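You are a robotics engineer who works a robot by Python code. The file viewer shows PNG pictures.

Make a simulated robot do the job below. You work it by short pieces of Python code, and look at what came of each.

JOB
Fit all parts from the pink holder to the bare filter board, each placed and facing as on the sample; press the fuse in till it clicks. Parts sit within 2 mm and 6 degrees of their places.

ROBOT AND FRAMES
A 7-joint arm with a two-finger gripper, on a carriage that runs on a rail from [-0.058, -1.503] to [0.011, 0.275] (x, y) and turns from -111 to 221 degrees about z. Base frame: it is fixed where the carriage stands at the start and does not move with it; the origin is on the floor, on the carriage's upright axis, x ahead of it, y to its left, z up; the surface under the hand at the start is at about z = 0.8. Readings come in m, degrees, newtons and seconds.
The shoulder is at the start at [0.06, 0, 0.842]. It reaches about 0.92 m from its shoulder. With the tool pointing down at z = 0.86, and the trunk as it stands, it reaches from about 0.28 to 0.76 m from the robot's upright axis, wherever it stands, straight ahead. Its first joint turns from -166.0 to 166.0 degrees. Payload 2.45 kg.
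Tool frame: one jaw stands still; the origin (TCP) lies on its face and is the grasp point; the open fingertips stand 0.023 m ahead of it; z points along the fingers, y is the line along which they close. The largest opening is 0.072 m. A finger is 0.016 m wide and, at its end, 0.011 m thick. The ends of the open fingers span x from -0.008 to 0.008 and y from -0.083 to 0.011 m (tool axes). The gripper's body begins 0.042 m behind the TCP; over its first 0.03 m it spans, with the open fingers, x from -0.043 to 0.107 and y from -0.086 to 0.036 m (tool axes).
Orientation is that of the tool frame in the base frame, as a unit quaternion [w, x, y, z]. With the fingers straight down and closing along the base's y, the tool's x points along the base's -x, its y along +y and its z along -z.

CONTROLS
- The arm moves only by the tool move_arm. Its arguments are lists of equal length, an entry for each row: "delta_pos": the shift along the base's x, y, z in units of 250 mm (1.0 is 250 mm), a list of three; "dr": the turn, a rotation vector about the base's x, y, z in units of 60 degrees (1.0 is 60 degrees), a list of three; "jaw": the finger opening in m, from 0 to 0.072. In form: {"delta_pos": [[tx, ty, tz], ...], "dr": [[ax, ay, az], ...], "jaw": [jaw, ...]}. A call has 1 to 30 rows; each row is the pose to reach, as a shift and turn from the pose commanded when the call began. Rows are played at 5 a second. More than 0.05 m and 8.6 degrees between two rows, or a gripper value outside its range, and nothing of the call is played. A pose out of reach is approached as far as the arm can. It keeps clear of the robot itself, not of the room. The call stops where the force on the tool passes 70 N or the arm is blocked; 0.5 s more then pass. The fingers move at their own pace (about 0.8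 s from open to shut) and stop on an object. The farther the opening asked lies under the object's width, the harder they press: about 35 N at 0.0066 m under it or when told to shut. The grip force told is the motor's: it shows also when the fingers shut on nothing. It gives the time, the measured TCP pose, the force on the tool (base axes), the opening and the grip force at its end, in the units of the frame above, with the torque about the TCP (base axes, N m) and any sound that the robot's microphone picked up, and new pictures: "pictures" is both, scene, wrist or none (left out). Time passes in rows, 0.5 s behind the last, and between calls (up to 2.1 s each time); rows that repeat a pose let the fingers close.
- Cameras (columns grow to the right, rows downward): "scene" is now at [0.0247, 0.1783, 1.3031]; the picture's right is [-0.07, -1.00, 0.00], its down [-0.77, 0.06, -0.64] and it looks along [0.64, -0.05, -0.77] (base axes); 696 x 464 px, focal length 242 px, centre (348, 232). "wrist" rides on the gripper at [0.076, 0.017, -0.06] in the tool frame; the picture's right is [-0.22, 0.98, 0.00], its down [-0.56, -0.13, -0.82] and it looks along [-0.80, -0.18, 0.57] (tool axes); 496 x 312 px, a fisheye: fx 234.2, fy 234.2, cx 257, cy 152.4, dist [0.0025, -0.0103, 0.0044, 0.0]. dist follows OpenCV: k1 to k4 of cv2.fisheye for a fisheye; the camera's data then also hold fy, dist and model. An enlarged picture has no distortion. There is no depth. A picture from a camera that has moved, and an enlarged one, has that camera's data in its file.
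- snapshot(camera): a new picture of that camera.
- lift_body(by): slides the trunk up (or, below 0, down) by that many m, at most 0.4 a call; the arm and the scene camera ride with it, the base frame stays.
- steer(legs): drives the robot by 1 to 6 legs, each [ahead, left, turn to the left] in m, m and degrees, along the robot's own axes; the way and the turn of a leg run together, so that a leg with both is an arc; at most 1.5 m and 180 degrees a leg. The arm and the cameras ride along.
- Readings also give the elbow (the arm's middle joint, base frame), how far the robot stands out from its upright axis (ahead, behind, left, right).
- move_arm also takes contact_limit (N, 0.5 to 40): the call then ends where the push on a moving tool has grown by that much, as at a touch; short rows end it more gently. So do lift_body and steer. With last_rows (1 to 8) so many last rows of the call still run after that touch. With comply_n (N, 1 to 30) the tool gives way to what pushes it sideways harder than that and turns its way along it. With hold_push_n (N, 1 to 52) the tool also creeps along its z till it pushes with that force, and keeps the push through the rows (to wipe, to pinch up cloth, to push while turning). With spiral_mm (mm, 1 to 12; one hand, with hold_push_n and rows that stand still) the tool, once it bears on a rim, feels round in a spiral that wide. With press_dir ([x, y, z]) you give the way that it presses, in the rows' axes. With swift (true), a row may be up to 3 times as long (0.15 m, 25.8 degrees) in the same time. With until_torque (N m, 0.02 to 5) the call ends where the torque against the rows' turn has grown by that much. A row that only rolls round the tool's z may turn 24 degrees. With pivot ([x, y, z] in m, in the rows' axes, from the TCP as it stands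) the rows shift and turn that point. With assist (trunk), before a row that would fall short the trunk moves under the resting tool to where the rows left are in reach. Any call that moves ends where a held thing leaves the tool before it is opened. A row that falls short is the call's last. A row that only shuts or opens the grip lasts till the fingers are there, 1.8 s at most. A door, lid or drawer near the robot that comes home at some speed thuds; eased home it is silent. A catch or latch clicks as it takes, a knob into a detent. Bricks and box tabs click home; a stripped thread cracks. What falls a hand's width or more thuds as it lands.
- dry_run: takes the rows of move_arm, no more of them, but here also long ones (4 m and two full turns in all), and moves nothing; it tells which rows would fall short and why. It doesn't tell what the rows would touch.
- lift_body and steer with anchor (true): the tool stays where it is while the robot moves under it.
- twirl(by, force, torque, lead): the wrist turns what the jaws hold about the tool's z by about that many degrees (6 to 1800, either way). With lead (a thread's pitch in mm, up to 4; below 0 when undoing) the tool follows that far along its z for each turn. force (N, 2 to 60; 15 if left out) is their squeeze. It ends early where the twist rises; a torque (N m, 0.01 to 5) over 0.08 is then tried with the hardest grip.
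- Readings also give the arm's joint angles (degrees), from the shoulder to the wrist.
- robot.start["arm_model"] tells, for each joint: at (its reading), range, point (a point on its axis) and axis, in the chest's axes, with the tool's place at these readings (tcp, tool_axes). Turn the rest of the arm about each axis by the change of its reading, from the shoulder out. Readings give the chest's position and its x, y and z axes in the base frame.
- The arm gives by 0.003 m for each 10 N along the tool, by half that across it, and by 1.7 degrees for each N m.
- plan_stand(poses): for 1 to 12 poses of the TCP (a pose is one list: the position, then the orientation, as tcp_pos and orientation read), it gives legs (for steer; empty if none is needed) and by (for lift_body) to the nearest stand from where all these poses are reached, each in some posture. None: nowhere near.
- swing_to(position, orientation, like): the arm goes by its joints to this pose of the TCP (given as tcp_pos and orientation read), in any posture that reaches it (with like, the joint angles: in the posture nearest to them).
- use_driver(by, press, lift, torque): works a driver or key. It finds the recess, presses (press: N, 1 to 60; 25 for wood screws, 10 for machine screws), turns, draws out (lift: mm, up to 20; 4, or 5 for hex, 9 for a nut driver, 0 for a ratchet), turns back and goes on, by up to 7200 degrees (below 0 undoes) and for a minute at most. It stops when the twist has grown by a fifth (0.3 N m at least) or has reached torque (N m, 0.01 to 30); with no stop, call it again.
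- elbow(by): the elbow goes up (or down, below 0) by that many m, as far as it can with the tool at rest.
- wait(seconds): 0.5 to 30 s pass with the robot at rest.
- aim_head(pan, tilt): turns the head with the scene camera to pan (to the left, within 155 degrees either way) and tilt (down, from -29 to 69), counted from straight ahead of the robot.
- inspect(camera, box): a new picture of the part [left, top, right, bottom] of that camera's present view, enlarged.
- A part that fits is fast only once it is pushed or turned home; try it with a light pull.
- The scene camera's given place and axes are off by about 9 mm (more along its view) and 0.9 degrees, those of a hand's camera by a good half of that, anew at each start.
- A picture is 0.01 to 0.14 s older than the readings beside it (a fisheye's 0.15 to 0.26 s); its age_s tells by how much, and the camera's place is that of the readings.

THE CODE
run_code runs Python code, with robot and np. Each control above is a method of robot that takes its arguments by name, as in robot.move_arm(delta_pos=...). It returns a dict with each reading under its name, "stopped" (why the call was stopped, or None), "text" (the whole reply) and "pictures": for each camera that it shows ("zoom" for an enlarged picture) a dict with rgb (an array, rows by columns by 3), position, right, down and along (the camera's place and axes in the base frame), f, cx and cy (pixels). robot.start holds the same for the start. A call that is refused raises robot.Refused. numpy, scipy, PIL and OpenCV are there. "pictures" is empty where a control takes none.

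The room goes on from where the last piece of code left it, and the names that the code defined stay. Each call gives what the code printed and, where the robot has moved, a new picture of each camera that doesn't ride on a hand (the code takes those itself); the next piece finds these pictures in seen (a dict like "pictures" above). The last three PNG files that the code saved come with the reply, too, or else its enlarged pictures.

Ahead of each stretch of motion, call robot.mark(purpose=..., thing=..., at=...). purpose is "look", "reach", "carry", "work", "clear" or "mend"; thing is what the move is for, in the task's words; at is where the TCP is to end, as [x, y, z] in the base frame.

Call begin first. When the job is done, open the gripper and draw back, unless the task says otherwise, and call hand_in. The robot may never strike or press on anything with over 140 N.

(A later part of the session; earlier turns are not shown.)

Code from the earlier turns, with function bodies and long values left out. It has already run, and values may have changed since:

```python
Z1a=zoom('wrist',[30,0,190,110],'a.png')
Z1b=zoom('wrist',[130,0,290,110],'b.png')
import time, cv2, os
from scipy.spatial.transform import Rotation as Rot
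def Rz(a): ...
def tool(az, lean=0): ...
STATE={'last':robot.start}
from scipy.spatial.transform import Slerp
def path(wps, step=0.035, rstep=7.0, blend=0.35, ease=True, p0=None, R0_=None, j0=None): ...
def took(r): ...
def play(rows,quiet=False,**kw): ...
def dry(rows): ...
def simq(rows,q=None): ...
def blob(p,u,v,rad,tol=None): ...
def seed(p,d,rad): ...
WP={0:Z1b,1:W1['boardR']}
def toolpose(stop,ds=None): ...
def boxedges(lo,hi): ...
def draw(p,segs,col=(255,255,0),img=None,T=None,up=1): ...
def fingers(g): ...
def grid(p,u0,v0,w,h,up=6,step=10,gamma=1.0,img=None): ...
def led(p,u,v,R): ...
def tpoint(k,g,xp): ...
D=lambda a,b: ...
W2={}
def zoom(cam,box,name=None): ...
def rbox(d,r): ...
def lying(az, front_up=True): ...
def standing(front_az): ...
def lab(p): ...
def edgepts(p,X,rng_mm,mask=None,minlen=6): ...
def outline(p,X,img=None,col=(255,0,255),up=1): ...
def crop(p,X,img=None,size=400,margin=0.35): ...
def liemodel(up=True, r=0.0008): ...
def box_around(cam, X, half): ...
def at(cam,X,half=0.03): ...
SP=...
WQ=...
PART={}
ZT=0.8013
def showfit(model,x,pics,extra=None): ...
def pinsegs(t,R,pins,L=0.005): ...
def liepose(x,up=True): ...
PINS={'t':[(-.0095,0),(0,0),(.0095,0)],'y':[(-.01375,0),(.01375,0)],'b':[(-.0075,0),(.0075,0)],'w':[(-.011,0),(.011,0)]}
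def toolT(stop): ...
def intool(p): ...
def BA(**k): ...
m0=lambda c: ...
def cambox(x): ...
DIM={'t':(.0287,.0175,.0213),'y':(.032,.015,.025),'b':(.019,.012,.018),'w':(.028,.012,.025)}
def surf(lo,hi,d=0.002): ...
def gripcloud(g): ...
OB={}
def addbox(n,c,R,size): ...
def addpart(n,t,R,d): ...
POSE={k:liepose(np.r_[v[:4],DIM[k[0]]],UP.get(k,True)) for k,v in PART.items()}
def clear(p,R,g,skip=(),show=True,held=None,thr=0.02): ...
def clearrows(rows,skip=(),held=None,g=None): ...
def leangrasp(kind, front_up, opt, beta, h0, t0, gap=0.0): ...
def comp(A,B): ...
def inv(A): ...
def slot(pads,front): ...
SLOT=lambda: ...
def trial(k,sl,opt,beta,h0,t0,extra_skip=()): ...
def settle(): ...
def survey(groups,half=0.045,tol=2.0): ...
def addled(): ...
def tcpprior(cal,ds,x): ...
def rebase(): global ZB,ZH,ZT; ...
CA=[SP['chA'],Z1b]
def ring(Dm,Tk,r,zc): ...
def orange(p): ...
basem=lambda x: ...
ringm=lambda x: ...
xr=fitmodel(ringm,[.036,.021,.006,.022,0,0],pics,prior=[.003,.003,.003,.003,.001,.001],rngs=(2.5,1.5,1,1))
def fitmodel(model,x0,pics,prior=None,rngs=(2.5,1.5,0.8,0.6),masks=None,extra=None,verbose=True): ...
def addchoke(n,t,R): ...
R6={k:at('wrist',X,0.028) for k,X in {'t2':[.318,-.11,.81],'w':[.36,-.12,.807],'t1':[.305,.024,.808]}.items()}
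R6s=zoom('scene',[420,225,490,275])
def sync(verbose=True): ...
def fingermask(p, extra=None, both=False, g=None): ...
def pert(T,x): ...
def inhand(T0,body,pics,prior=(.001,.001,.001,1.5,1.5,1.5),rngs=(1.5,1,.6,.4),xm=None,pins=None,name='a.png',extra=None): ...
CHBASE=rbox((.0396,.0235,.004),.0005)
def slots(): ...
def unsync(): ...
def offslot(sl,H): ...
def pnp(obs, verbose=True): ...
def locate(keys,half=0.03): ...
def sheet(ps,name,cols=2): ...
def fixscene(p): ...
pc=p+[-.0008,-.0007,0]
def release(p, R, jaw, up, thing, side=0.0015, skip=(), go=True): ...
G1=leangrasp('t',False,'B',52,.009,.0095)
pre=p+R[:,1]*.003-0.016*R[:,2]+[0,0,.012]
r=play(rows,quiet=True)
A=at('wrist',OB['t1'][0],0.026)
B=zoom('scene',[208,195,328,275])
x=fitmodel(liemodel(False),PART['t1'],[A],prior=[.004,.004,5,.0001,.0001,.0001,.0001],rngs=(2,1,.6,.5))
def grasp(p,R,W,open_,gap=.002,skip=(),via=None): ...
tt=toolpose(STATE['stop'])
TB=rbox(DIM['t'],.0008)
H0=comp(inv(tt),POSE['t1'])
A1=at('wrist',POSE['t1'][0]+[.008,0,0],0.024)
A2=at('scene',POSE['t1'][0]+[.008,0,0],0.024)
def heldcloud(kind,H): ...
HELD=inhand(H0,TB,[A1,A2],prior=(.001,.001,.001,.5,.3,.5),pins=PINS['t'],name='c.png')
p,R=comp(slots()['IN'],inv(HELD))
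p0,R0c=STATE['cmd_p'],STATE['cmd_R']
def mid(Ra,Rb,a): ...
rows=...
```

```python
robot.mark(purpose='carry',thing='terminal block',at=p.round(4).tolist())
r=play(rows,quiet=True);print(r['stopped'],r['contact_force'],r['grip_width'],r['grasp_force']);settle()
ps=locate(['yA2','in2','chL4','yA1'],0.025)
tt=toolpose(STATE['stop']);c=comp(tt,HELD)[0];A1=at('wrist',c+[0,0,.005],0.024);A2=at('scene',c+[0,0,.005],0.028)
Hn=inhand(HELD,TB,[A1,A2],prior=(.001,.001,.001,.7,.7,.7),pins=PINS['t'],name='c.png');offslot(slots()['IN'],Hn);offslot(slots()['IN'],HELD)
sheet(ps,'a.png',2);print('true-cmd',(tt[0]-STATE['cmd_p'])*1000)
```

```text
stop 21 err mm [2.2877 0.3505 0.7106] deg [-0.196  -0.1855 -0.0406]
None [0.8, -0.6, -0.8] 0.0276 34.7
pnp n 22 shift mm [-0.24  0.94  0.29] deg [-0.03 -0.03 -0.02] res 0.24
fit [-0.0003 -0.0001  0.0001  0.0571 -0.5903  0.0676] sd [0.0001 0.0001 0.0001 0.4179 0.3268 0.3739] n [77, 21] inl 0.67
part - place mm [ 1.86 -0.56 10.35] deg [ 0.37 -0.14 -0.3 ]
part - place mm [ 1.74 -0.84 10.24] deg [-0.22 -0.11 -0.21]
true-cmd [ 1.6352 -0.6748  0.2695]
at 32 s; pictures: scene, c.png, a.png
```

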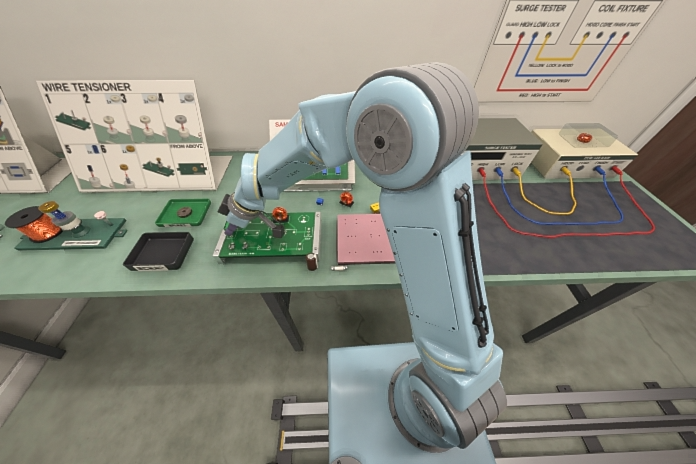

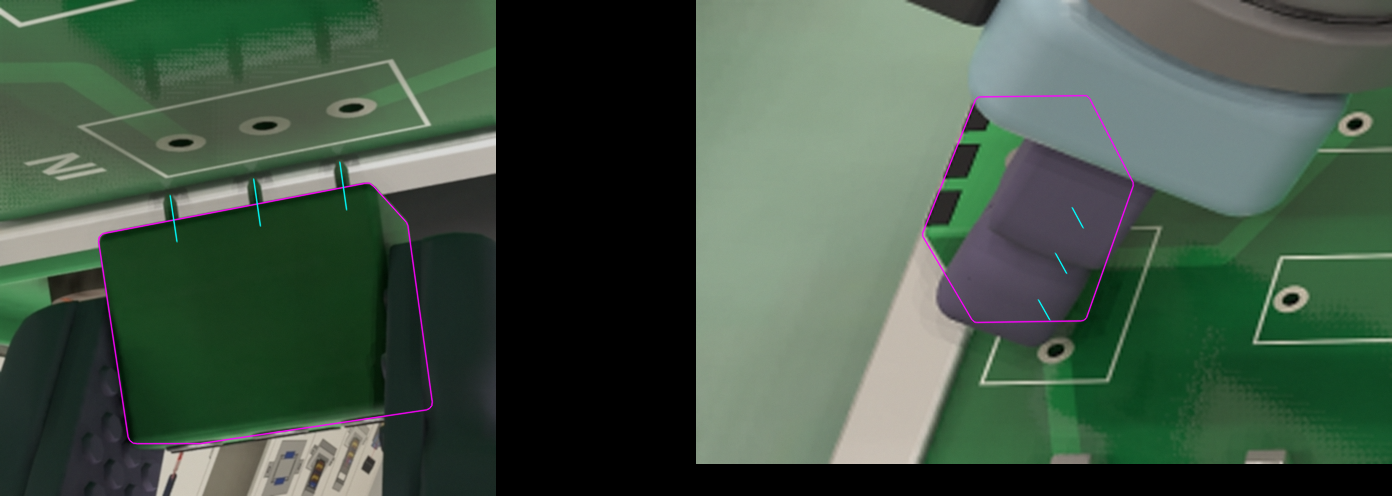

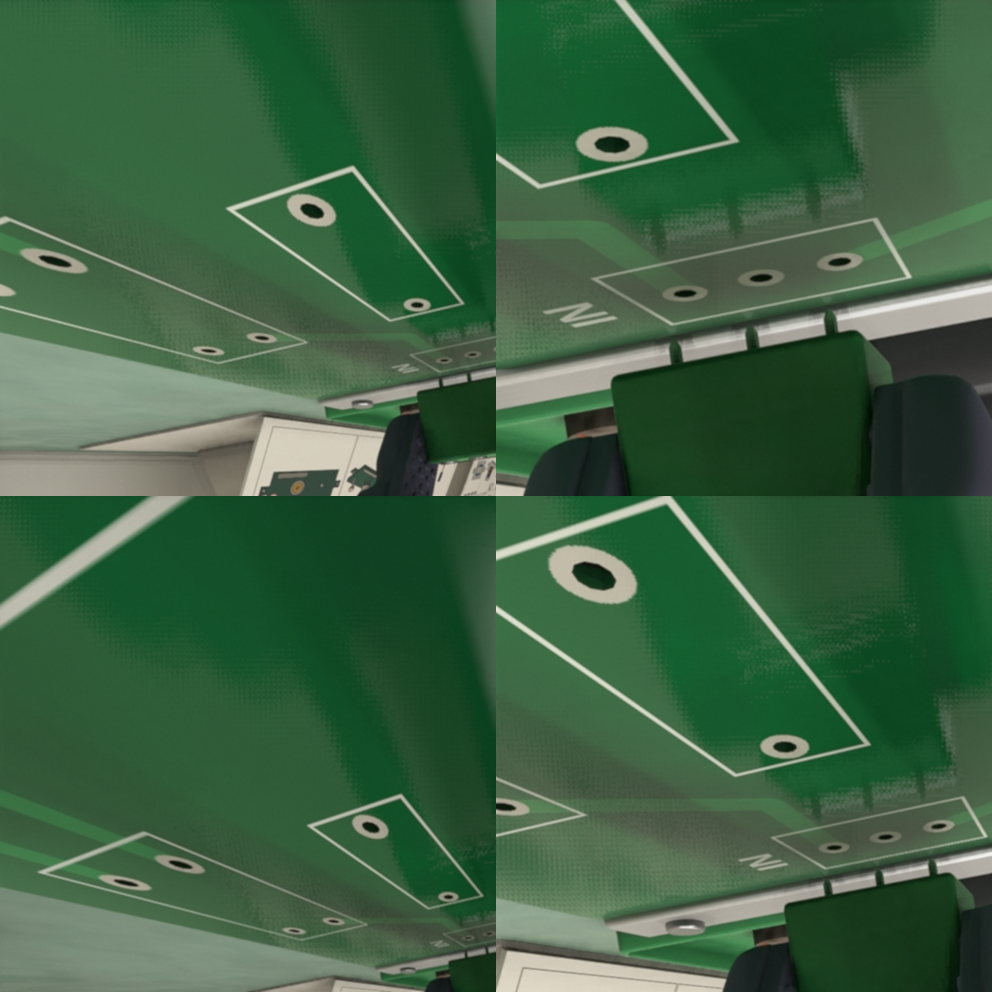

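```python
t0=time.time();n=BA(its=2);rebase();print(time.time()-t0)
Hn=inhand(HELD,TB,[A1,A2],prior=(.001,.001,.001,.5,.5,.5),pins=PINS['t'],name='c.png',rngs=(.8,.5,.4));offslot(slots()['IN'],Hn)
HELD=Hn
def over(sl,z,keys,body,pins,xm=None,half=.024,prior=(.0005,.0005,.0005,.4,.4,.4)):
    global HELD,A1,A2
    sync();p,R=comp(sl,inv(HELD))
    r=play(path([(p+[0,0,z],R,None,.003)]),quiet=True);print(r['stopped'],r['contact_force']);settle()
    check(sl,keys,body,pins,xm,half,prior)
def check(sl,keys,body,pins,xm=None,half=.024,prior=(.0005,.0005,.0005,.4,.4,.4),scene=True):
    global HELD,A1,A2
    if STATE['stop'] not in WP:zoom('wrist',[200,100,300,200])
    locate(keys,0.025)
    tt=toolpose(STATE['stop']);c=comp(tt,HELD)[0];A1=at('wrist',c+[0,0,.005],half);A2=at('scene',c+[0,0,.005],half+.004)
    HELD=inhand(HELD,body,[A1,A2] if scene else [A1],prior=prior,pins=pins,xm=xm,name='c.png',rngs=(.8,.5,.4));offslot(sl,HELD)
over(slots()['IN'],.0063,['yA2','in2','yA1'],TB,PINS['t'])
```

```text
scene [  0.16   0.23  -0.29  -0.52   2.96 -10.21] [0.03 0.04 0.03 0.42 0.38 0.49]
wrist [-0.36  0.29  0.3   2.97 -2.78  7.73] [0.03 0.03 0.03 0.23 0.23 0.2 ]
zb,zh [0.8342 0.8122] [0.0003 0.0003] xy sd [0.0002 0.0002] XP [  0.76   7.71  22.92  22.88 -18.47 -58.86   0.7 ]
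median res 0.26 outliers 4 of 345 prior chi2 153.6 tool res [ 0.4 -0.6  0.1  0.3 -0.2 -0.   0.9 -0.   0.3  0.2  0.2 -0.8  0.2 -0.3 -0.5  0.3  0.  -0.3 -0.   0.  -0.1  0.  -0.1  0.5  0.6 -0.7 -0.9  0.9  0.7  0.9  1.
 -0.6  1.6  0.2 -0.6 -0.5  0.2 -0.6 -0.4  0.2 -1.1  0.3  1.3 -0.6  0.4 -0.7 -3.4 -3.3 -2.4 -0.4 -0.4 -0.6 -1.5 -1.4 -0.7  2.4  3.2 -0.8 -2.2 -0.3]
('wrist', 10) [-0.06  0.05 -0.   -0.08  0.64  0.26]
('wrist', 12) [ 0.05 -0.04  0.03  0.74  0.45  0.31]
('wrist', 13) [ 0.07  0.02 -0.02  0.64  0.82  0.7 ]
('wrist', 14) [ 0.07 -0.04 -0.02 -0.79  0.99 -0.49]
('wrist', 15) [-0.01 -0.    0.07 -0.27  0.73  0.13]
('wrist', 18) [-0.08  0.03 -0.03 -0.15 -0.93 -0.95]
('wrist', 20) [-0.   -0.02  0.02  0.22 -0.5  -0.61]
('wrist', 22) [-0.04 -0.04 -0.01  0.12  0.86  0.39]
2.132316827774048
fit [-0.0004  0.      0.0002  0.0663 -0.0104 -0.0124] sd [0.0001 0.0001 0.0001 0.3375 0.2859 0.2889] n [78, 22] inl 0.76
part - place mm [ 1.9  -0.53 10.23] deg [-0.22 -0.17 -0.24]
true-cmd mm [ 1.98 -0.75  0.36] deg [-0.23 -0.11 -0.21] total [ 2.2 -1.6 -0. ]
stop 23 err mm [-0.5354  0.7398 -0.5141] deg [ 0.1514  0.0802 -0.0419]
None [-0.1, -0.5, -0.3]
pnp n 18 shift mm [-0.78  0.09  0.04] deg [ 0.01  0.01 -0.1 ] res 0.34
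fit [ 0.     -0.      0.0001 -0.011   0.0338  0.0129] sd [0.0001 0.0001 0.0001 0.2942 0.2459 0.2576] n [78, 20] inl 0.82
part - place mm [-0.45  0.62  6.18] deg [0.08 0.18 0.08]
at 34 s; pictures: scene, c.png
```

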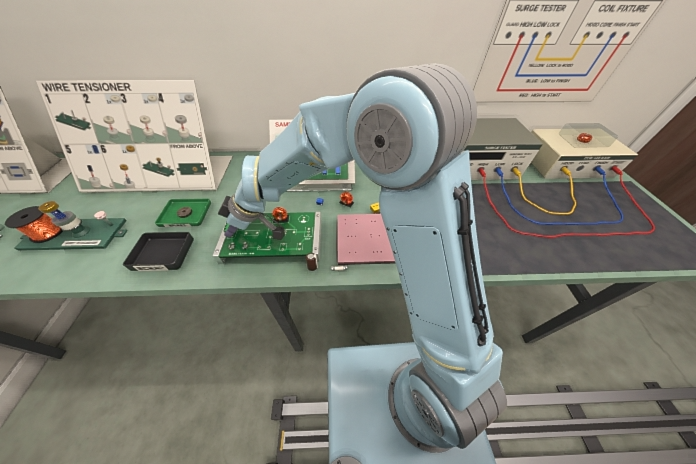

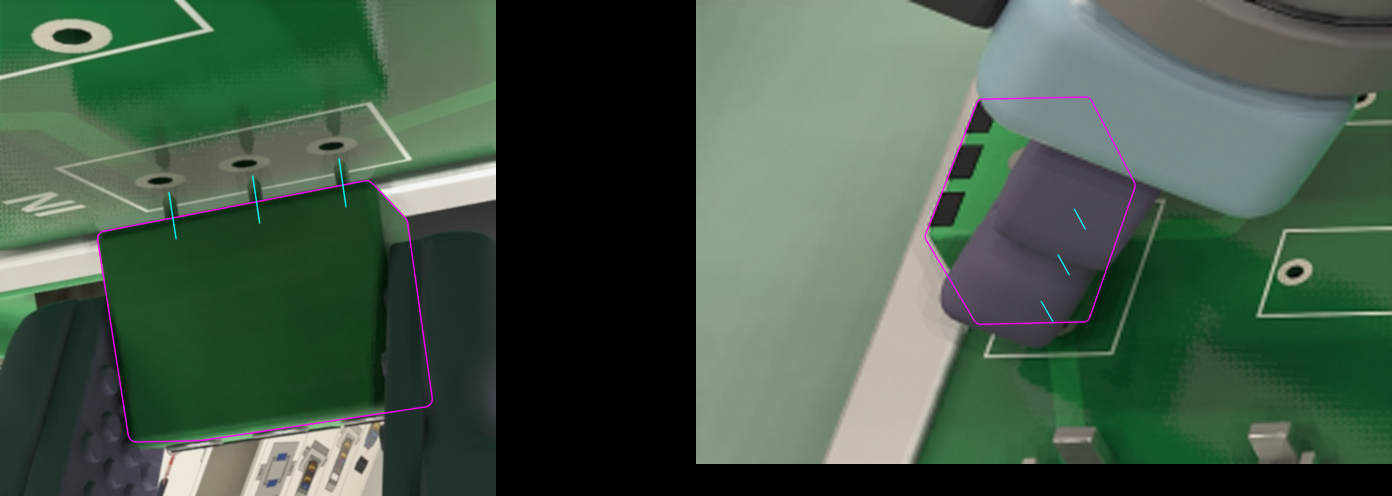

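```python
def insert(sl,thing,keys,body,pins,xm=None,gain=0.6,over_=.002,limit=9,half=.024,scene=True):
    global PSEAT
    sync();p,R=comp(sl,inv(HELD));e=STATE['cmd_p']-p;z0=e[2];e[2]=0;p=p+(1-gain)*e
    zs=np.linspace(z0,-over_,6)[1:]
    robot.mark(purpose='work',thing=thing,at=p.round(4).tolist())
    r=play([(p+[0,0,z],R,STATE['jaw']) for z in zs],quiet=True,contact_limit=limit);print(r['stopped'],r['contact_force'],r['ft_torque'],r['grip_width'],[l for l in r['text'].split('\n') if 'sound' in l or 'hear' in l])
    PSEAT=(p,R)
    check(sl,keys,body,pins,xm,half,scene=scene)
insert(slots()['IN'],'terminal block',['yA2','yA1','chL4'],TB,PINS['t'])
```

```text
true-cmd mm [-0.39  0.49  0.03] deg [0.12 0.16 0.09] total [ 1.8 -1.1 -0. ]
stop 25 err mm [0.2509 0.1786 1.9703] deg [ 0.1142 -0.1078  0.0549]
None [-0.4, -1.3, 6.8] [-0.01, -0.09, -0.04] 0.0276 []
pnp n 11 shift mm [0.55 0.95 0.88] deg [-0.03  0.02 -0.02] res 0.3
fit [ 0.      0.0001 -0.0003  0.0656 -0.1087 -0.0239] sd [0.0001 0.0001 0.0001 0.2986 0.2747 0.2663] n [78, 18] inl 0.76
part - place mm [-0.61  0.42  0.31] deg [ 0.32 -0.1   0.01]
at 35 s; pictures: scene, c.png
```

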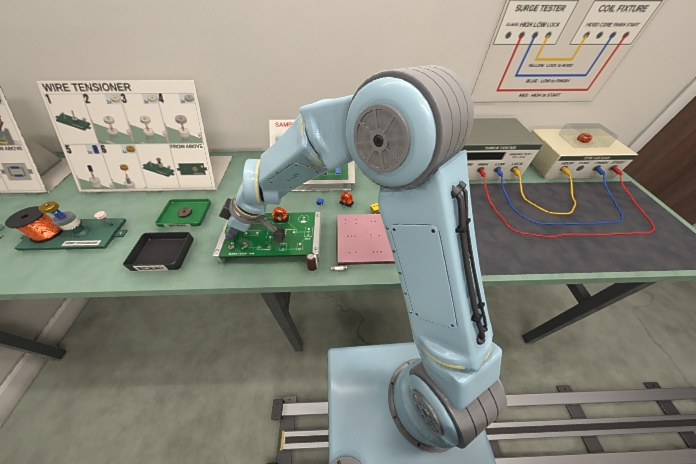

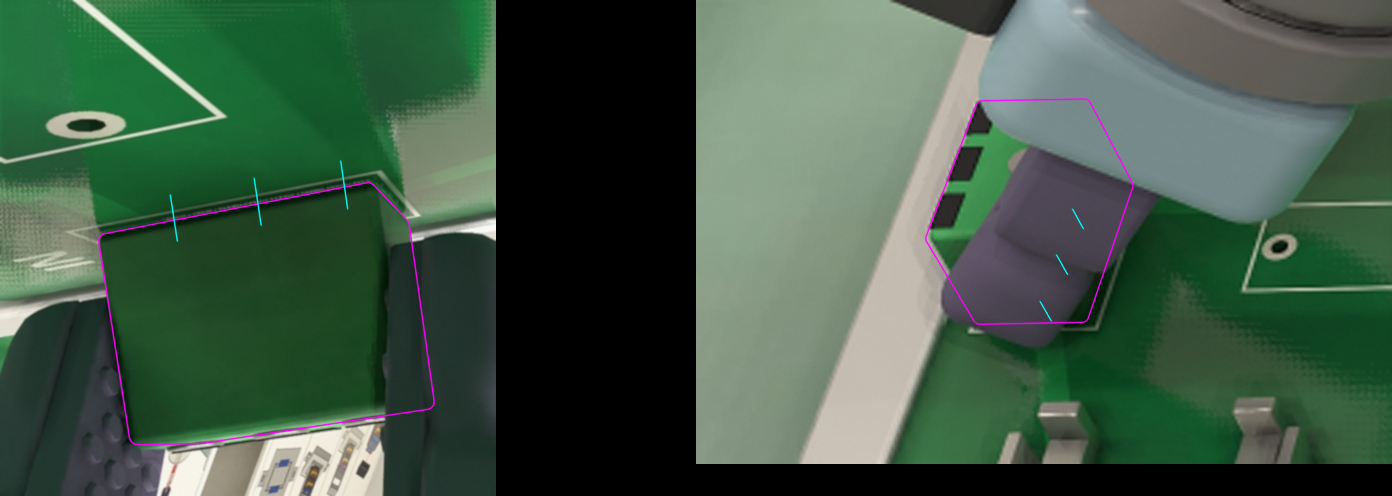

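```python
addpart('IN',*slots()['IN'],DIM['t'])
p,R=PSEAT
release(p,R,0.037,[p+R[:,1]*.003+[0,-.012,.04]],'terminal block',side=.002)
unsync()
# refit the parts with the present calibration
FIT={'y1':[SP['y1'],W2['far'],Z1b],'y2':[SP['y2'],Z1b],'b1':[SP['b1'],W2['blue1'],Z1b],'w':[WQ['w'],Z1a,R6['w'],R6s],'t2':[WQ['t2'],Z1a,R6['t2'],R6s],'b2':[Z1a]}
ims=[]
for k,pics in FIT.items():
    x0=np.r_[PART[k][:3],ZT,DIM[k[0]]]
    x=fitmodel(liemodel(),x0,pics,prior=[.003,.003,4,.0001]+([.0002]*3 if k!='w' else [.001]*3),rngs=(2.5,1.5,1,.6));PART[k]=x
    ims+=showfit(liemodel(),x,pics[-1:],pinsegs(*liepose(x),PINS[k[0]]))
    POSE[k]=liepose(x);addpart(k,*POSE[k],x[4:7])
sheet(ims,'a.png',3)
xa=fitmodel(basem,[.553,.142,57.6,ZT+.005,.0396,.0235,.004],CA,prior=[.003,.003,5,.0002,.0002,.0002,.0002],rngs=(2,1,.6),masks=[orange(p_) for p_ in CA])
POSE['chA']=(np.array([xa[0],xa[1],xa[3]]),Rz(xa[2]));addchoke('chA',*POSE['chA'])
for k in('y1','y2'):
    for o,b_ in(('A',36),('B',50)):trial(k,'yB',o,b_,.012,.008)
```

```text
path: fix/IN 0.9@0; fix/board 7.0@0; mov/board 7.0@0; mov/IN 7.3@1; fix/clipL 10.0@0; fix/railL 14.1@0; mov/railL 14.1@0; cam/board 16.8@0
stop 26 err mm [-0.6515  0.9577 -2.7312] deg [ 0.1922 -0.0328  0.0818]
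None [0.1, 0.6, -0.3] 0.0369
fit [ 0.5096  0.0495 21.1188  0.8002  0.0318  0.0149  0.0248] sd [0.0001 0.     0.1488 0.0001 0.0001 0.0001 0.0001] n [108, 113, 119] inl 0.95
fit [ 0.5564 -0.0214 10.7432  0.8001  0.0319  0.0149  0.0248] sd [0.0001 0.0001 0.2116 0.0001 0.0001 0.0001 0.0001] n [110, 118] inl 0.98
fit [  0.5522   0.2239 -12.6441   0.8002   0.0189   0.0119   0.0178] sd [0.0001 0.     0.2715 0.0001 0.0001 0.0001 0.0001] n [69, 74, 76] inl 0.98
fit [  0.3613  -0.1089 -95.7677   0.8001   0.0279   0.0123   0.0235] sd [0.     0.0001 0.1483 0.0001 0.     0.0001 0.0001] n [109, 155, 104, 70] inl 0.82
fit [ 0.3064 -0.112   4.8267  0.8004  0.0285  0.0169  0.0216] sd [0.     0.     0.112  0.     0.0001 0.0001 0.    ] n [117, 158, 114, 106] inl 0.87
fit [  0.478   -0.1189 197.1473   0.8002   0.0189   0.0119   0.0179] sd [0.0002 0.0004 1.5286 0.0001 0.0002 0.0002 0.0002] n [78] inl 1.0
fit [ 0.553   0.14   57.8338  0.8051  0.0397  0.0235  0.004 ] sd [0.0002 0.0001 0.2461 0.0002 0.0001 0.0002 0.0002] n [60, 53] inl 0.62
y1 yB A 36 [0.5392 0.0438 0.8268] [0.4391 0.3235 0.8597]
  body/chA 1.8; fix/table 3.1; mov/table 3.1; mov/holder 8.9; cam/relay 14.2; wrist/sampletall 17.1; wrist/sampleparts 17.2; mov/chA 17.5; cam/table 17.9
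  fix/chR 4.4; fix/board 5.5; mov/board 5.5; fix/chRbase 6.1; body/chR 18.8; body/board 18.9
  pick + [ -8  41   0  84 -43 111 133] - [  -8   41    0   84 -152 -111   25]
  place + [-28  22  -3 121  72  55  32] - [ -24   22    2  121  -80  -53 -119]
y1 yB B 50 [0.5315 0.0751 0.823 ] [0.4073 0.3286 0.8638]
  wrist/sampleparts -12.3; wrist/sampletall -11.5; wrist/card -8.9; fix/table 1.7; mov/table 1.7; body/card 2.1; body/chA 6.2; fix/holder 12.7; body/relay 17.8
  mov/chR -0.6; mov/chRbase 2.7; fix/board 6.9; mov/board 6.9; cam/railR 9.5; cam/board 13.4
  pick + [-12  47  -1  77 -56 133 -57] - [ -18   48  -10   77 -135 -132 -145]
  place + [ -32   17   -1  121   55   42 -120] - [ -32   17    0  121 -104  -42   81]
y2 yB A 36 [ 0.5845 -0.0323  0.8267] [0.4391 0.3235 0.8597]
  fix/table 3.0; mov/table 3.0; body/relay 17.3; cam/table 17.8
  fix/chR 4.4; fix/board 5.5; mov/board 5.5; fix/chRbase 6.1; body/chR 18.8; body/board 18.9
  pick + [  1  47   0  71 -48 121 128] - [   4   47    5   71 -148 -121   33]
  place + [-23  22   4 121  72  52  34] - [ -25   22    0  121  -80  -53 -119]
y2 yB B 50 [ 0.5825 -0.0001  0.8229] [0.4073 0.3286 0.8638]
  body/relay -4.7; fix/table 1.6; mov/table 1.6; fix/relay 16.2; wrist/card 16.8; wrist/relay 18.7
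  mov/chR -0.6; mov/chRbase 2.7; fix/board 6.9; mov/board 6.9; cam/railR 9.5; cam/board 13.4
  pick + [ -4  54  -4  62 -66 148 -71] - [  -4   54   -3   62 -125 -149 -129]
  place + [ -36   17   -5  121   56   43 -122] - [ -33   17   -1  121 -103  -42   81]
at 37 s; pictures: scene, a.png
```

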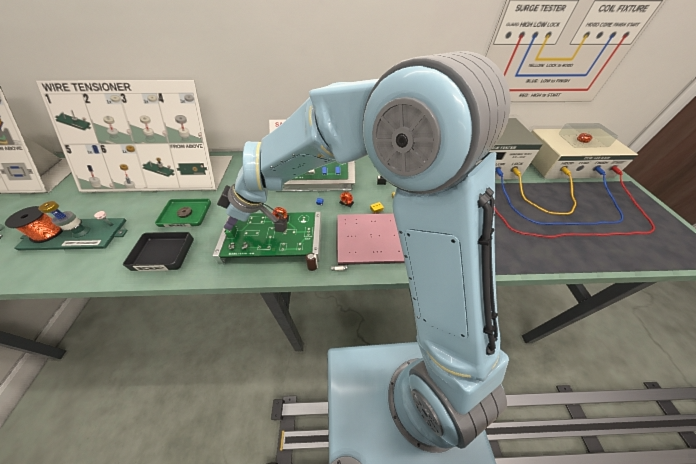

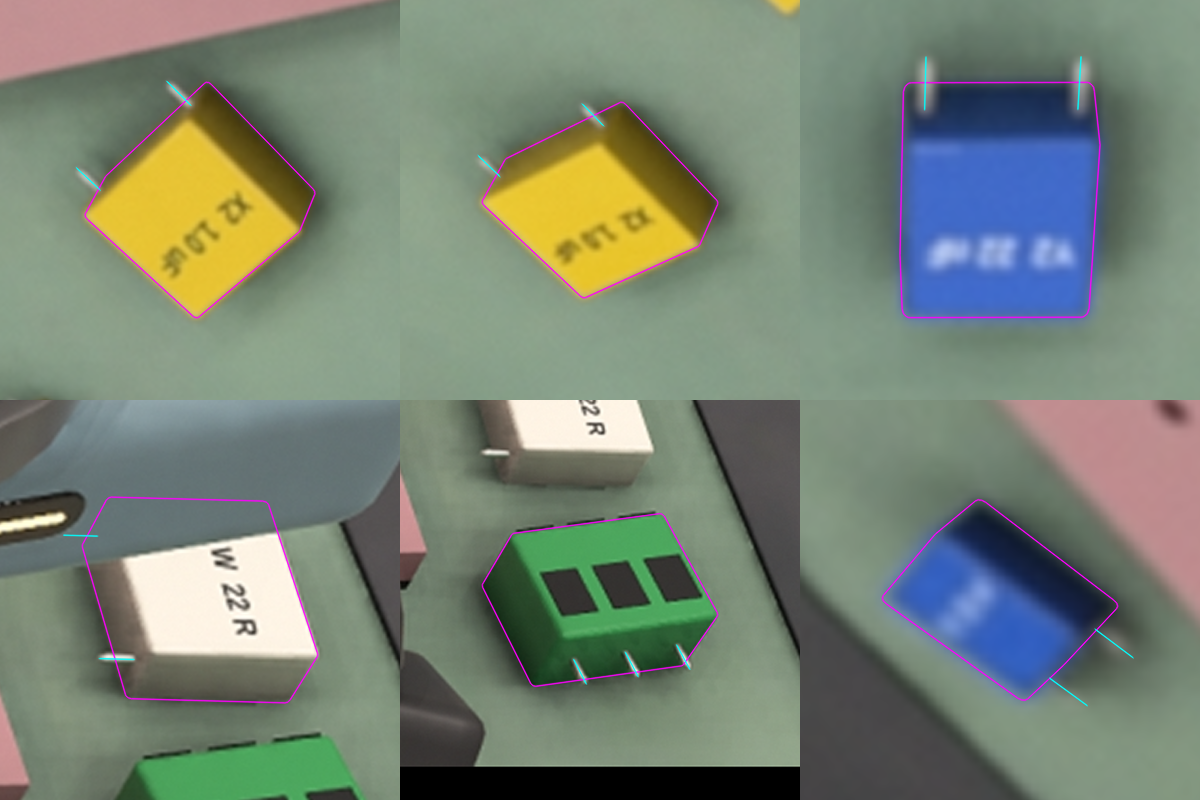

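```python
GC=(np.array([0,.0100,.0318]),tool(180))
p,R=comp(POSE['chA'],GC);pre=p+R[:,1]*.003+[0,0,.036]
p0,R0c=STATE['cmd_p'],STATE['cmd_R']
rows=path([([.46,.30,.945],mid(R0c,R,.55),0.032),(pre+[-.004,.012,.03],R,0.029),(pre,R,0.029,.02)],step=.04)
clearrows(rows);print(simq(rows)[[0,-1]].round(0));dry(rows);clear(p,R,.029)
robot.mark(purpose='reach',thing='choke',at=p.round(4).tolist())
r=play(rows,quiet=True);print(r['stopped'],r['contact_force']);settle()
ps=locate(['h0','h3','h5'],.03)
A=at('wrist',POSE['chA'][0]+[0,0,.015],0.036)
xa=fitmodel(basem,xa,CA+[A],prior=[.003,.003,5,.0002,.0002,.0002,.0002],rngs=(1.5,1,.6),masks=[orange(p_) for p_ in CA+[A]])
sheet([outline(A,basem(xa)),zoom('scene',[208,195,328,275])],'a.png')
```

```text
path: fix/chA 5.9@10; mov/chA 8.6@10
[[-27.  20.  17. 106.  25.  39. -80.   0.]
 [-23.  25.  -8.  97. -15.  68. -63.   0.]]
11 rows: every row is in reach
  fix/chA -0.0; fix/chAbase 4.5; body/sampleparts 5.0; mov/chAbase 9.2; mov/chA 10.0; fix/table 13.6; mov/table 13.6; mov/stand 18.0; mov/card 18.5
stop 27 err mm [ 1.8878  2.2348 -0.4428] deg [-0.4116  0.0344 -0.0918]
None [0.5, 0.6, -0.8]
pnp n 1 shift mm [0.19 0.33 0.5 ] deg [ 0.01 -0.02  0.01] res 0.06
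fit [ 0.5531  0.1401 57.6908  0.805   0.0397  0.0233  0.0039] sd [0.0001 0.0001 0.1965 0.0001 0.0001 0.0001 0.0002] n [61, 53, 39] inl 0.66
at 40 s; pictures: scene, a.png
```

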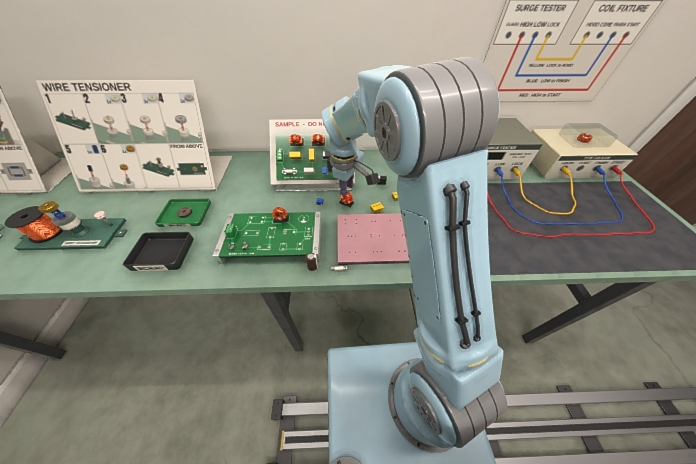

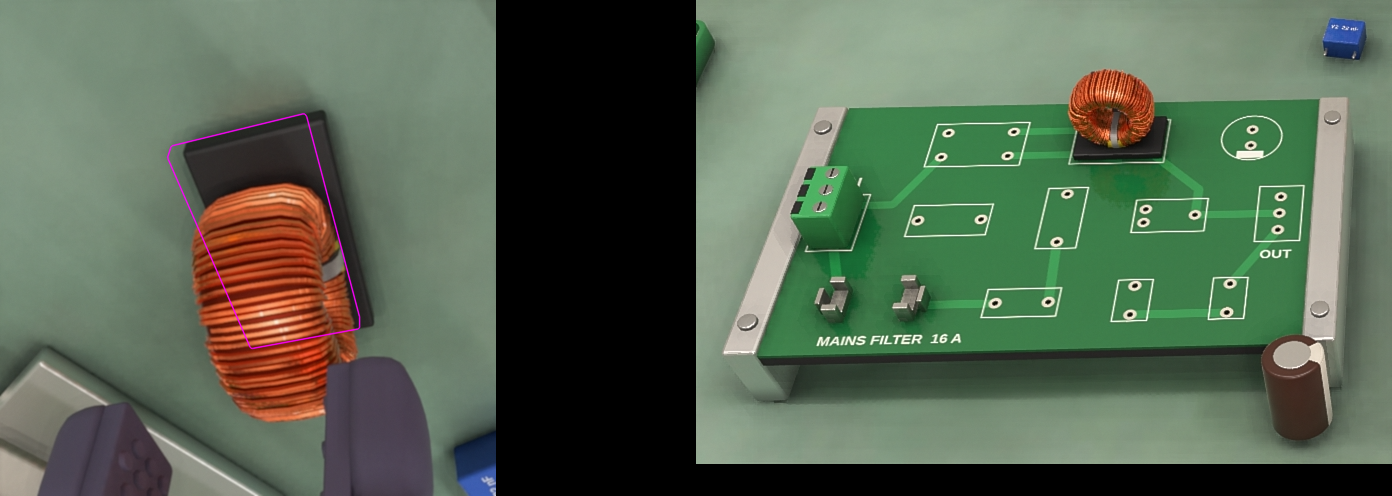

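```python
x0=xa.copy();x0[:2]+=0.0028*R[:2,1]
A2=at('scene',POSE['chA'][0]+[0,0,.015],0.03)
pics=CA+[A,A2]
xa=fitmodel(basem,x0,pics,prior=[.003,.003,5,.0002,.0002,.0002,.0002],rngs=(1.0,.8,.6),masks=[orange(p_) for p_ in pics])
rg=ring(*xr[:4])@Rz(xa[2]).T+[xa[0],xa[1],xa[3]-.0005]
sheet([outline(q,rg,outline(q,basem(xa)),(0,255,255)) for q in [crop(p_,np.r_[rg,basem(xa)],margin=.1) for p_ in pics]],'a.png',4)
```

```text
fit [ 0.5508  0.1416 57.608   0.805   0.0397  0.0235  0.004 ] sd [0.0001 0.     0.1316 0.0001 0.0001 0.0001 0.0001] n [51, 59, 70, 47] inl 0.99
at 40 s; pictures: a.png
```

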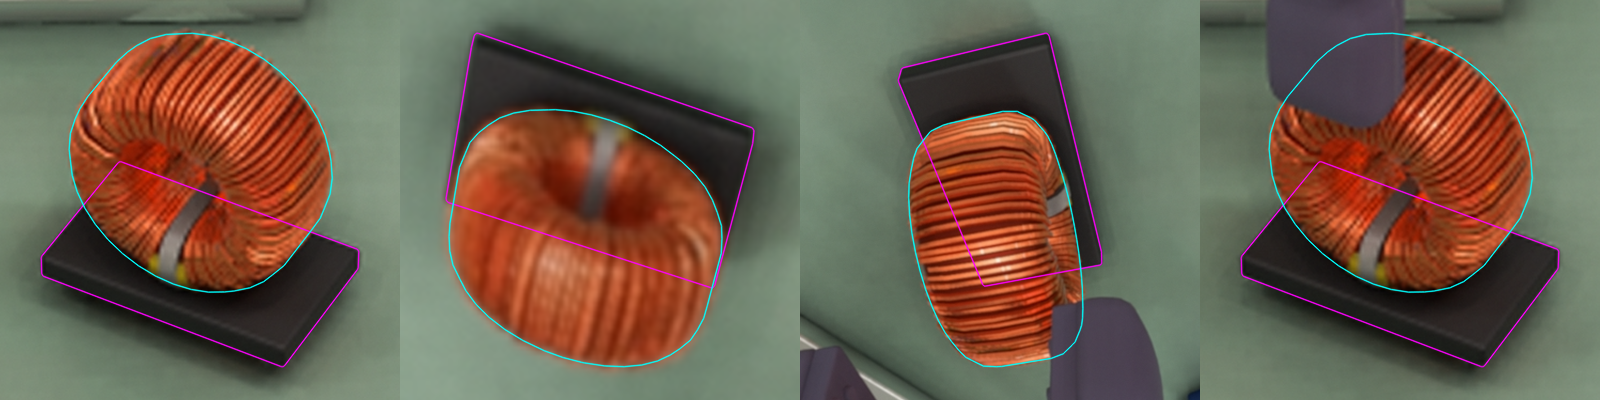

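```python
POSE['chA']=(np.array([xa[0],xa[1],xa[3]]),Rz(xa[2]));addchoke('chA',*POSE['chA'])
sync();p,R=comp(POSE['chA'],GC);print((STATE['cmd_p']-p)@R*1000)
grasp(p,R,.02,0.028,gap=.0025,via=[(p+R[:,1]*.003+[0,0,.028],R,.029,.010),(p+R[:,1]*.003+[0,0,.012],R,.029,.016)])
ps=locate(['h0','h3'],.03)
tt=toolpose(STATE['stop']);H0=comp(inv(tt),POSE['chA']);H0[0][1]=-.0097
A1=at('wrist',POSE['chA'][0]+[0,0,.003],0.032);A2=at('scene',POSE['chA'][0]+[0,0,.005],0.03)
HELD=inhand(H0,CHBASE,[A1,A2],prior=(.001,.001,.001,.5,.5,.7),xm=orange,pins=PINS['ch'],name='c.png');print(HELD)
for k in('chA','chAbase'):OB.pop(k)
unsync()
SL=(slots()['chL'][0],slots()['chL'][1]@Rz(180))
p,R=comp(SL,inv(HELD));print(R)
heldpts=np.r_[surf([-.02,-.012,-.005],[.02,.012,.004],.003),ring(*xr[:4])]@HELD[1].T+HELD[0]
```

```text
true-cmd mm [ 2.02  1.31 -1.03] deg [-0.29 -0.1  -0.1 ] total [ 2.2  0.5 -1.4]
[ -2.0274  -0.7373 -35.1401]
  path: fix/chA 0.5@4; fix/chAbase 4.5@4; body/sampleparts 5.2@4; mov/chAbase 6.4@4; mov/chA 6.5@3; fix/table 13.4@4; mov/table 13.4@4
stop 29 err mm [-0.7974 -0.9249  1.725 ] deg [ 0.1556 -0.0452  0.1341]
None [0.19, 0.08, 0.46] 0.0194 34.4
pnp n 6 shift mm [ 0.28 -0.83  0.44] deg [-0.02 -0.02 -0.03] res 0.32
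fit [-0.0001 -0.0002 -0.0001 -0.0659  0.0213 -0.2578] sd [0.0001 0.0001 0.0001 0.3921 0.2374 0.2911] n [52, 39] inl 0.84
(array([-0.0012, -0.0099,  0.0321]), array([[-1.    ,  0.0006, -0.0015],
       [ 0.0006,  1.    , -0.0001],
       [ 0.0015, -0.0001, -1.    ]]))
[[ 0.039   0.9992 -0.0002]
 [ 0.9992 -0.039  -0.0015]
 [-0.0015 -0.0001 -1.    ]]
at 42 s; pictures: scene, c.png
```

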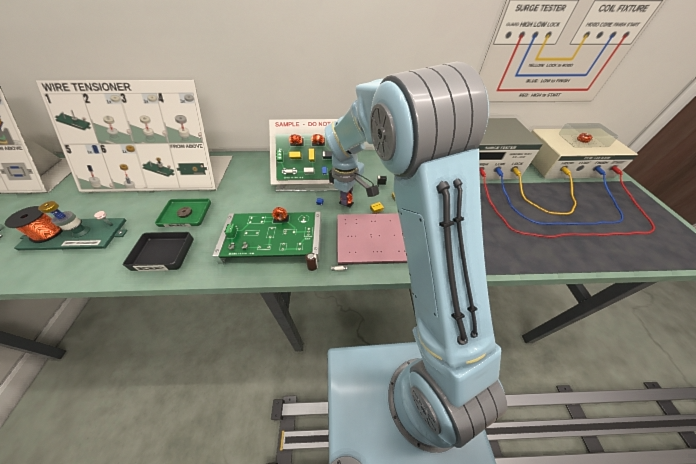

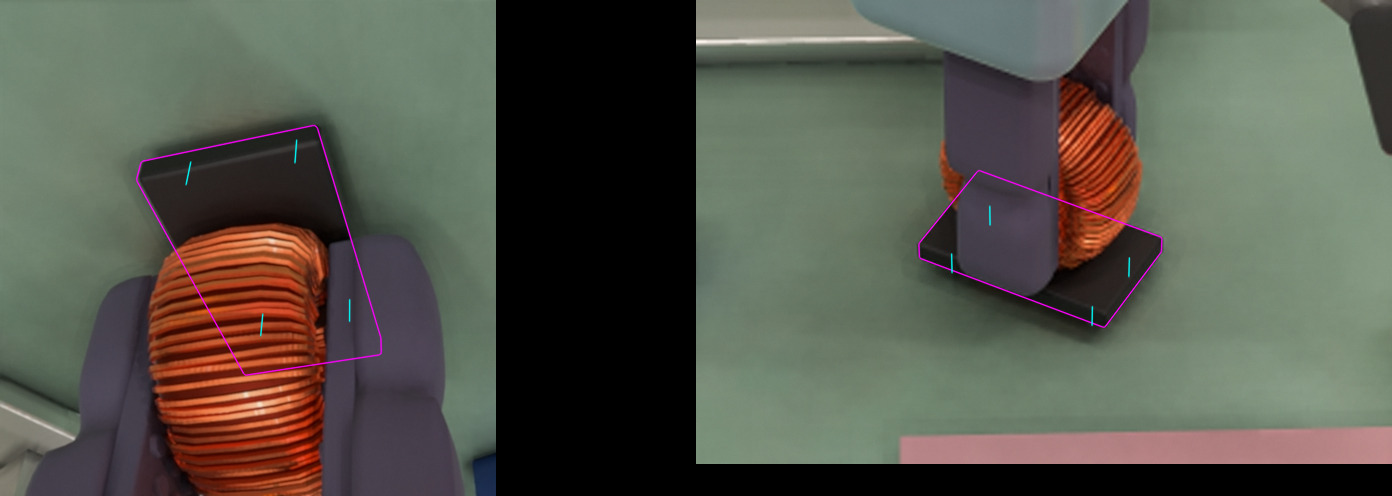

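```python
p0,R0c=STATE['cmd_p'],STATE['cmd_R']
rows=path([(p0+[-.005,0,.045],Rz(-8)@R0c,None,.025),([.51,.24,.935],tool(165)),(p+[0,-.01,.065],Rz(15)@R),(p+[0,0,.03],R,None,.025),(p+[0,0,.0095],R,None,.02)],step=0.04,rstep=8)
clearrows(rows,held=heldpts,g=.02);print(simq(rows)[[0,-1]].round(0));d=dry(rows)
robot.mark(purpose='carry',thing='choke',at=p.round(4).tolist())
r=play(rows,quiet=True);print(r['stopped'],r['contact_force'],r['grip_width'],r['grasp_force']);settle()
check(SL,['chL1','yA1','yA2','yB2','re1'],CHBASE,PINS['ch'],orange,.032,prior=(.001,.001,.001,.5,.5,.5))
```

```text
path: held/board 4.5@21; held/table 6.9@0; body/sampleparts 12.4@0; held/chR 17.2@18; fix/board 18.6@21; mov/board 18.6@21
[[-23.  26.  -8.  99. -13.  64. -60.   0.]
 [-66.  39. -39.  80.   1.  82.  93.   0.]]
22 rows: every row is in reach
stop 31 err mm [ 0.6602 -1.0819  0.4821] deg [0.1692 0.0681 0.2887]
None [-0.2, 0.8, -0.5] 0.0194 34.6
pnp n 10 shift mm [ 0.44 -0.56  1.26] deg [-0.06 -0.02 -0.02] res 0.22
fit [ 0.0004  0.0006 -0.0004  0.1387  0.1162 -0.1303] sd [0.0001 0.0001 0.0001 0.3806 0.4487 0.2793] n [52, 7] inl 0.93
part - place mm [1.94 0.57 9.89] deg [0.3  0.27 0.25]
at 48 s; pictures: scene, c.png
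```

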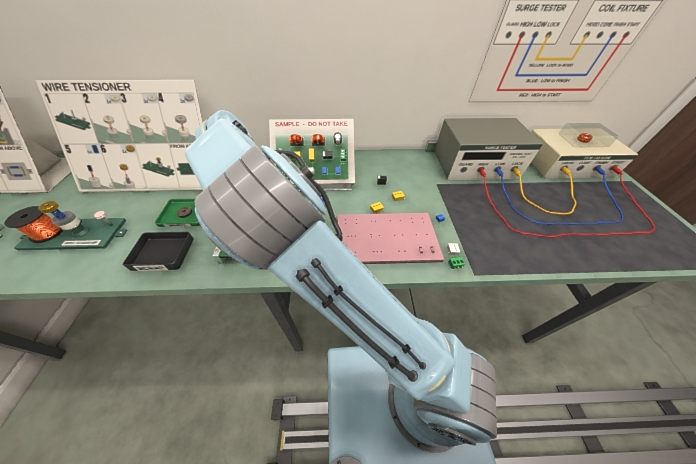

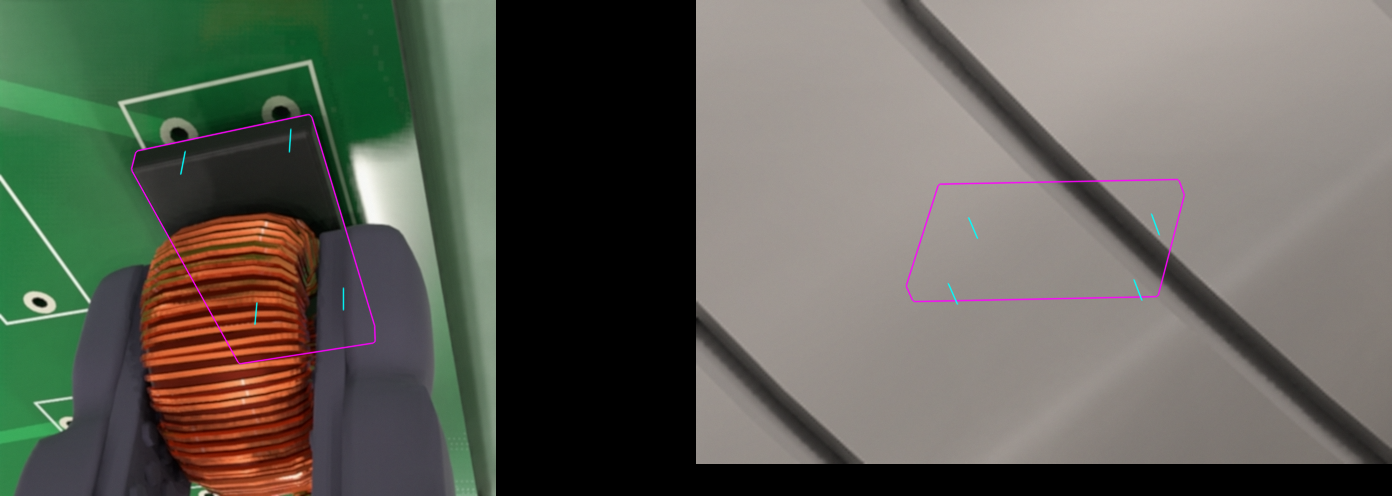

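```python
SR={k:at('scene',OB[k][0],0.03) for k in('t2','w','b2','relay','y1','y2')}
sheet(list(SR.values()),'a.png',3)
HELD=(np.array([-.0012,-.0098,.0321]),HELD[1])
HELD=inhand(HELD,CHBASE,[A1],prior=(.0002,.0003,.0001,.3,.3,.3),xm=orange,pins=PINS['ch'],name='c.png');offslot(SL,HELD);print(HELD[0])
def over(sl,z,keys,body,pins,xm=None,half=.024,prior=(.0005,.0005,.0005,.4,.4,.4),scene=True):
    sync();p,R=comp(sl,inv(HELD))
    r=play(path([(p+[0,0,z],R,None,.003)]),quiet=True);print(r['stopped'],r['contact_force']);settle()
    check(sl,keys,body,pins,xm,half,prior,scene)
TIGHT=(.0001,.0001,.0001,.2,.2,.2)
over(SL,.0063,['chL1','yA1','yA2','yB2','re1'],CHBASE,PINS['ch'],orange,.032,TIGHT,False)
```

```text
fit [ 0.0001  0.0004 -0.      0.1088  0.0268  0.0074] sd [0.0001 0.0001 0.0001 0.2759 0.2792 0.2356] n [52] inl 0.96
part - place mm [1.82 0.36 9.52] deg [0.33 0.38 0.25]
[-0.0011 -0.0094  0.0321]
true-cmd mm [ 1.37  0.13 -0.04] deg [0.18 0.14 0.12] total [ 1.6 -0.7 -0.4]
stop 33 err mm [-1.2873  1.0018  0.1819] deg [ 0.233  -0.0946 -0.1568]
None [0.3, -0.3, -0.8]
pnp n 10 shift mm [-0.21 -0.97  0.15] deg [ 0.05  0.01 -0.01] res 0.24
fit [ 0.      0.     -0.      0.0416  0.0391 -0.0261] sd [0.0001 0.0001 0.0001 0.1903 0.1872 0.1672] n [52] inl 0.96
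part - place mm [-0.59  0.52  6.43] deg [ 0.37 -0.03 -0.25]
at 49 s; pictures: scene, a.png, c.png
```

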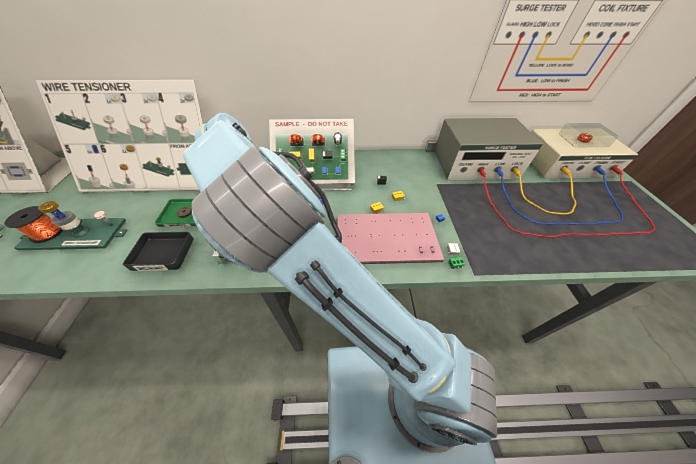

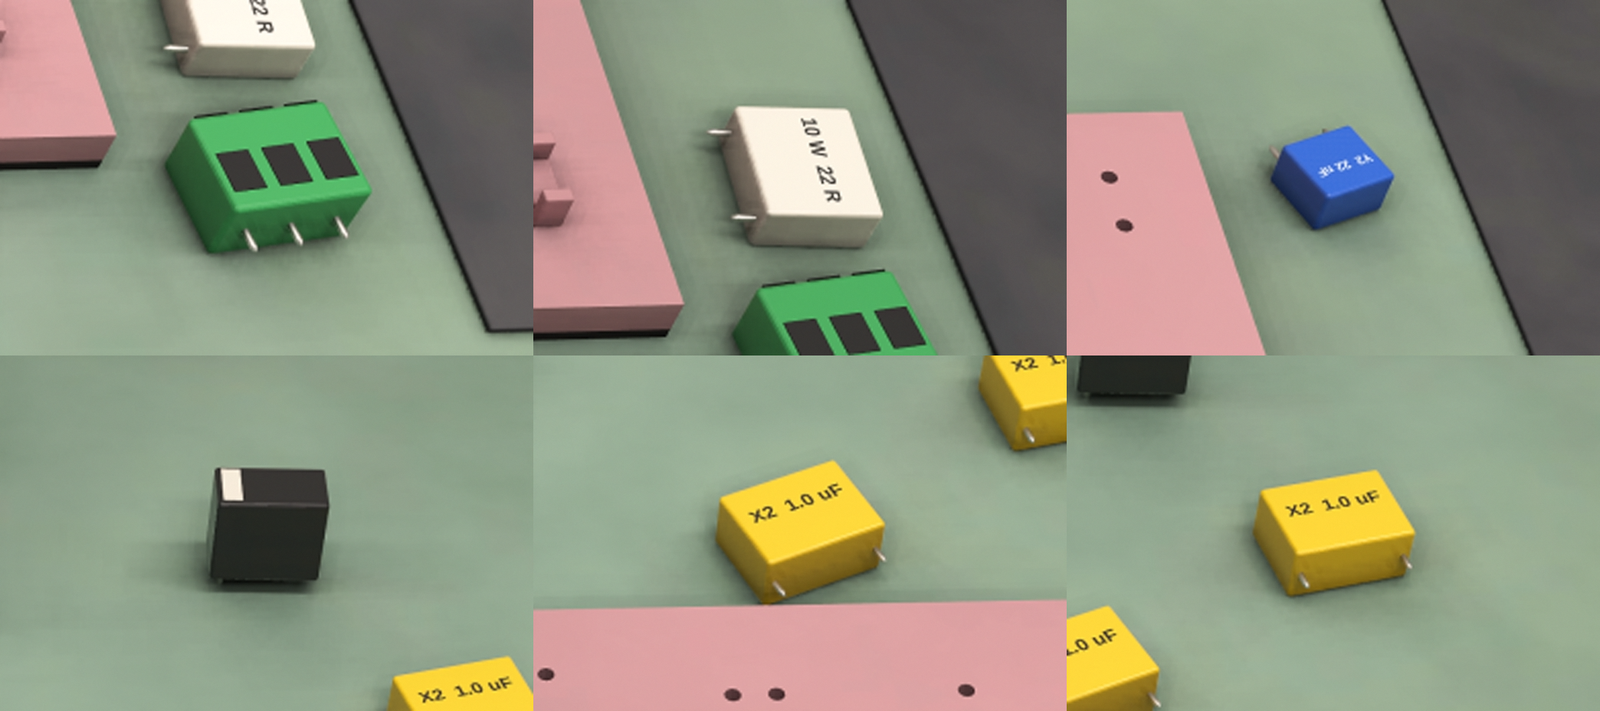

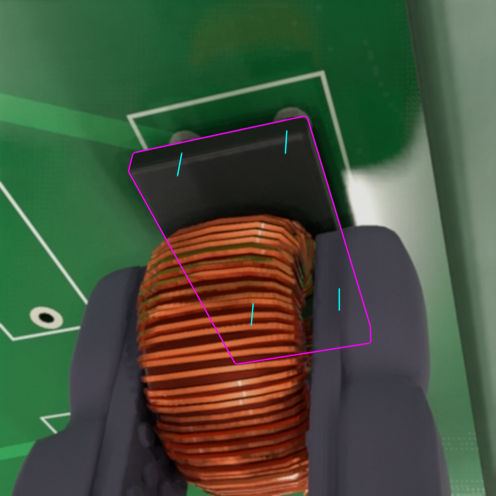

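```python
def insert(sl,thing,keys,body,pins,xm=None,gain=0.8,over_=.002,limit=9,half=.024,scene=True,prior=TIGHT):
    global PSEAT
    sync();p,R=comp(sl,inv(HELD));e=STATE['cmd_p']-p;z0=e[2];e[2]=0;p=p+(1-gain)*e
    zs=np.linspace(z0,-over_,6)[1:]
    robot.mark(purpose='work',thing=thing,at=p.round(4).tolist())
    r=play([(p+[0,0,z],R,STATE['jaw']) for z in zs],quiet=True,contact_limit=limit);print(r['stopped'],r['contact_force'],r['ft_torque'],r['grip_width'],[l for l in r['text'].split('\n') if 'sound' in l or 'hear' in l])
    PSEAT=(p,R)
    check(sl,keys,body,pins,xm,half,prior,scene=scene)
insert(SL,'choke',['yA1','yA2','yB2','re1'],CHBASE,PINS['ch'],orange,half=.032,scene=False)
```

```text
true-cmd mm [-0.64  0.29  0.11] deg [ 0.33 -0.07 -0.27] total [ 0.9 -0.4 -0.3]
stop 35 err mm [0.3624 0.7352 3.6093] deg [-0.1294  0.0348 -0.2109]
None [-0.1, -0.8, 4.0] [0.03, 0.1, 0.0] 0.0194 []
pnp n 11 shift mm [ 0.54 -0.7   0.56] deg [ 0.02 -0.12 -0.06] res 0.3
fit [ 0.0001 -0.     -0.      0.0212 -0.0086 -0.0218] sd [0.0001 0.0001 0.0001 0.1891 0.1868 0.1642] n [52] inl 1.0
part - place mm [0.34 0.22 0.65] deg [-0.1  -0.01 -0.22]
at 50 s; pictures: scene, c.png
```

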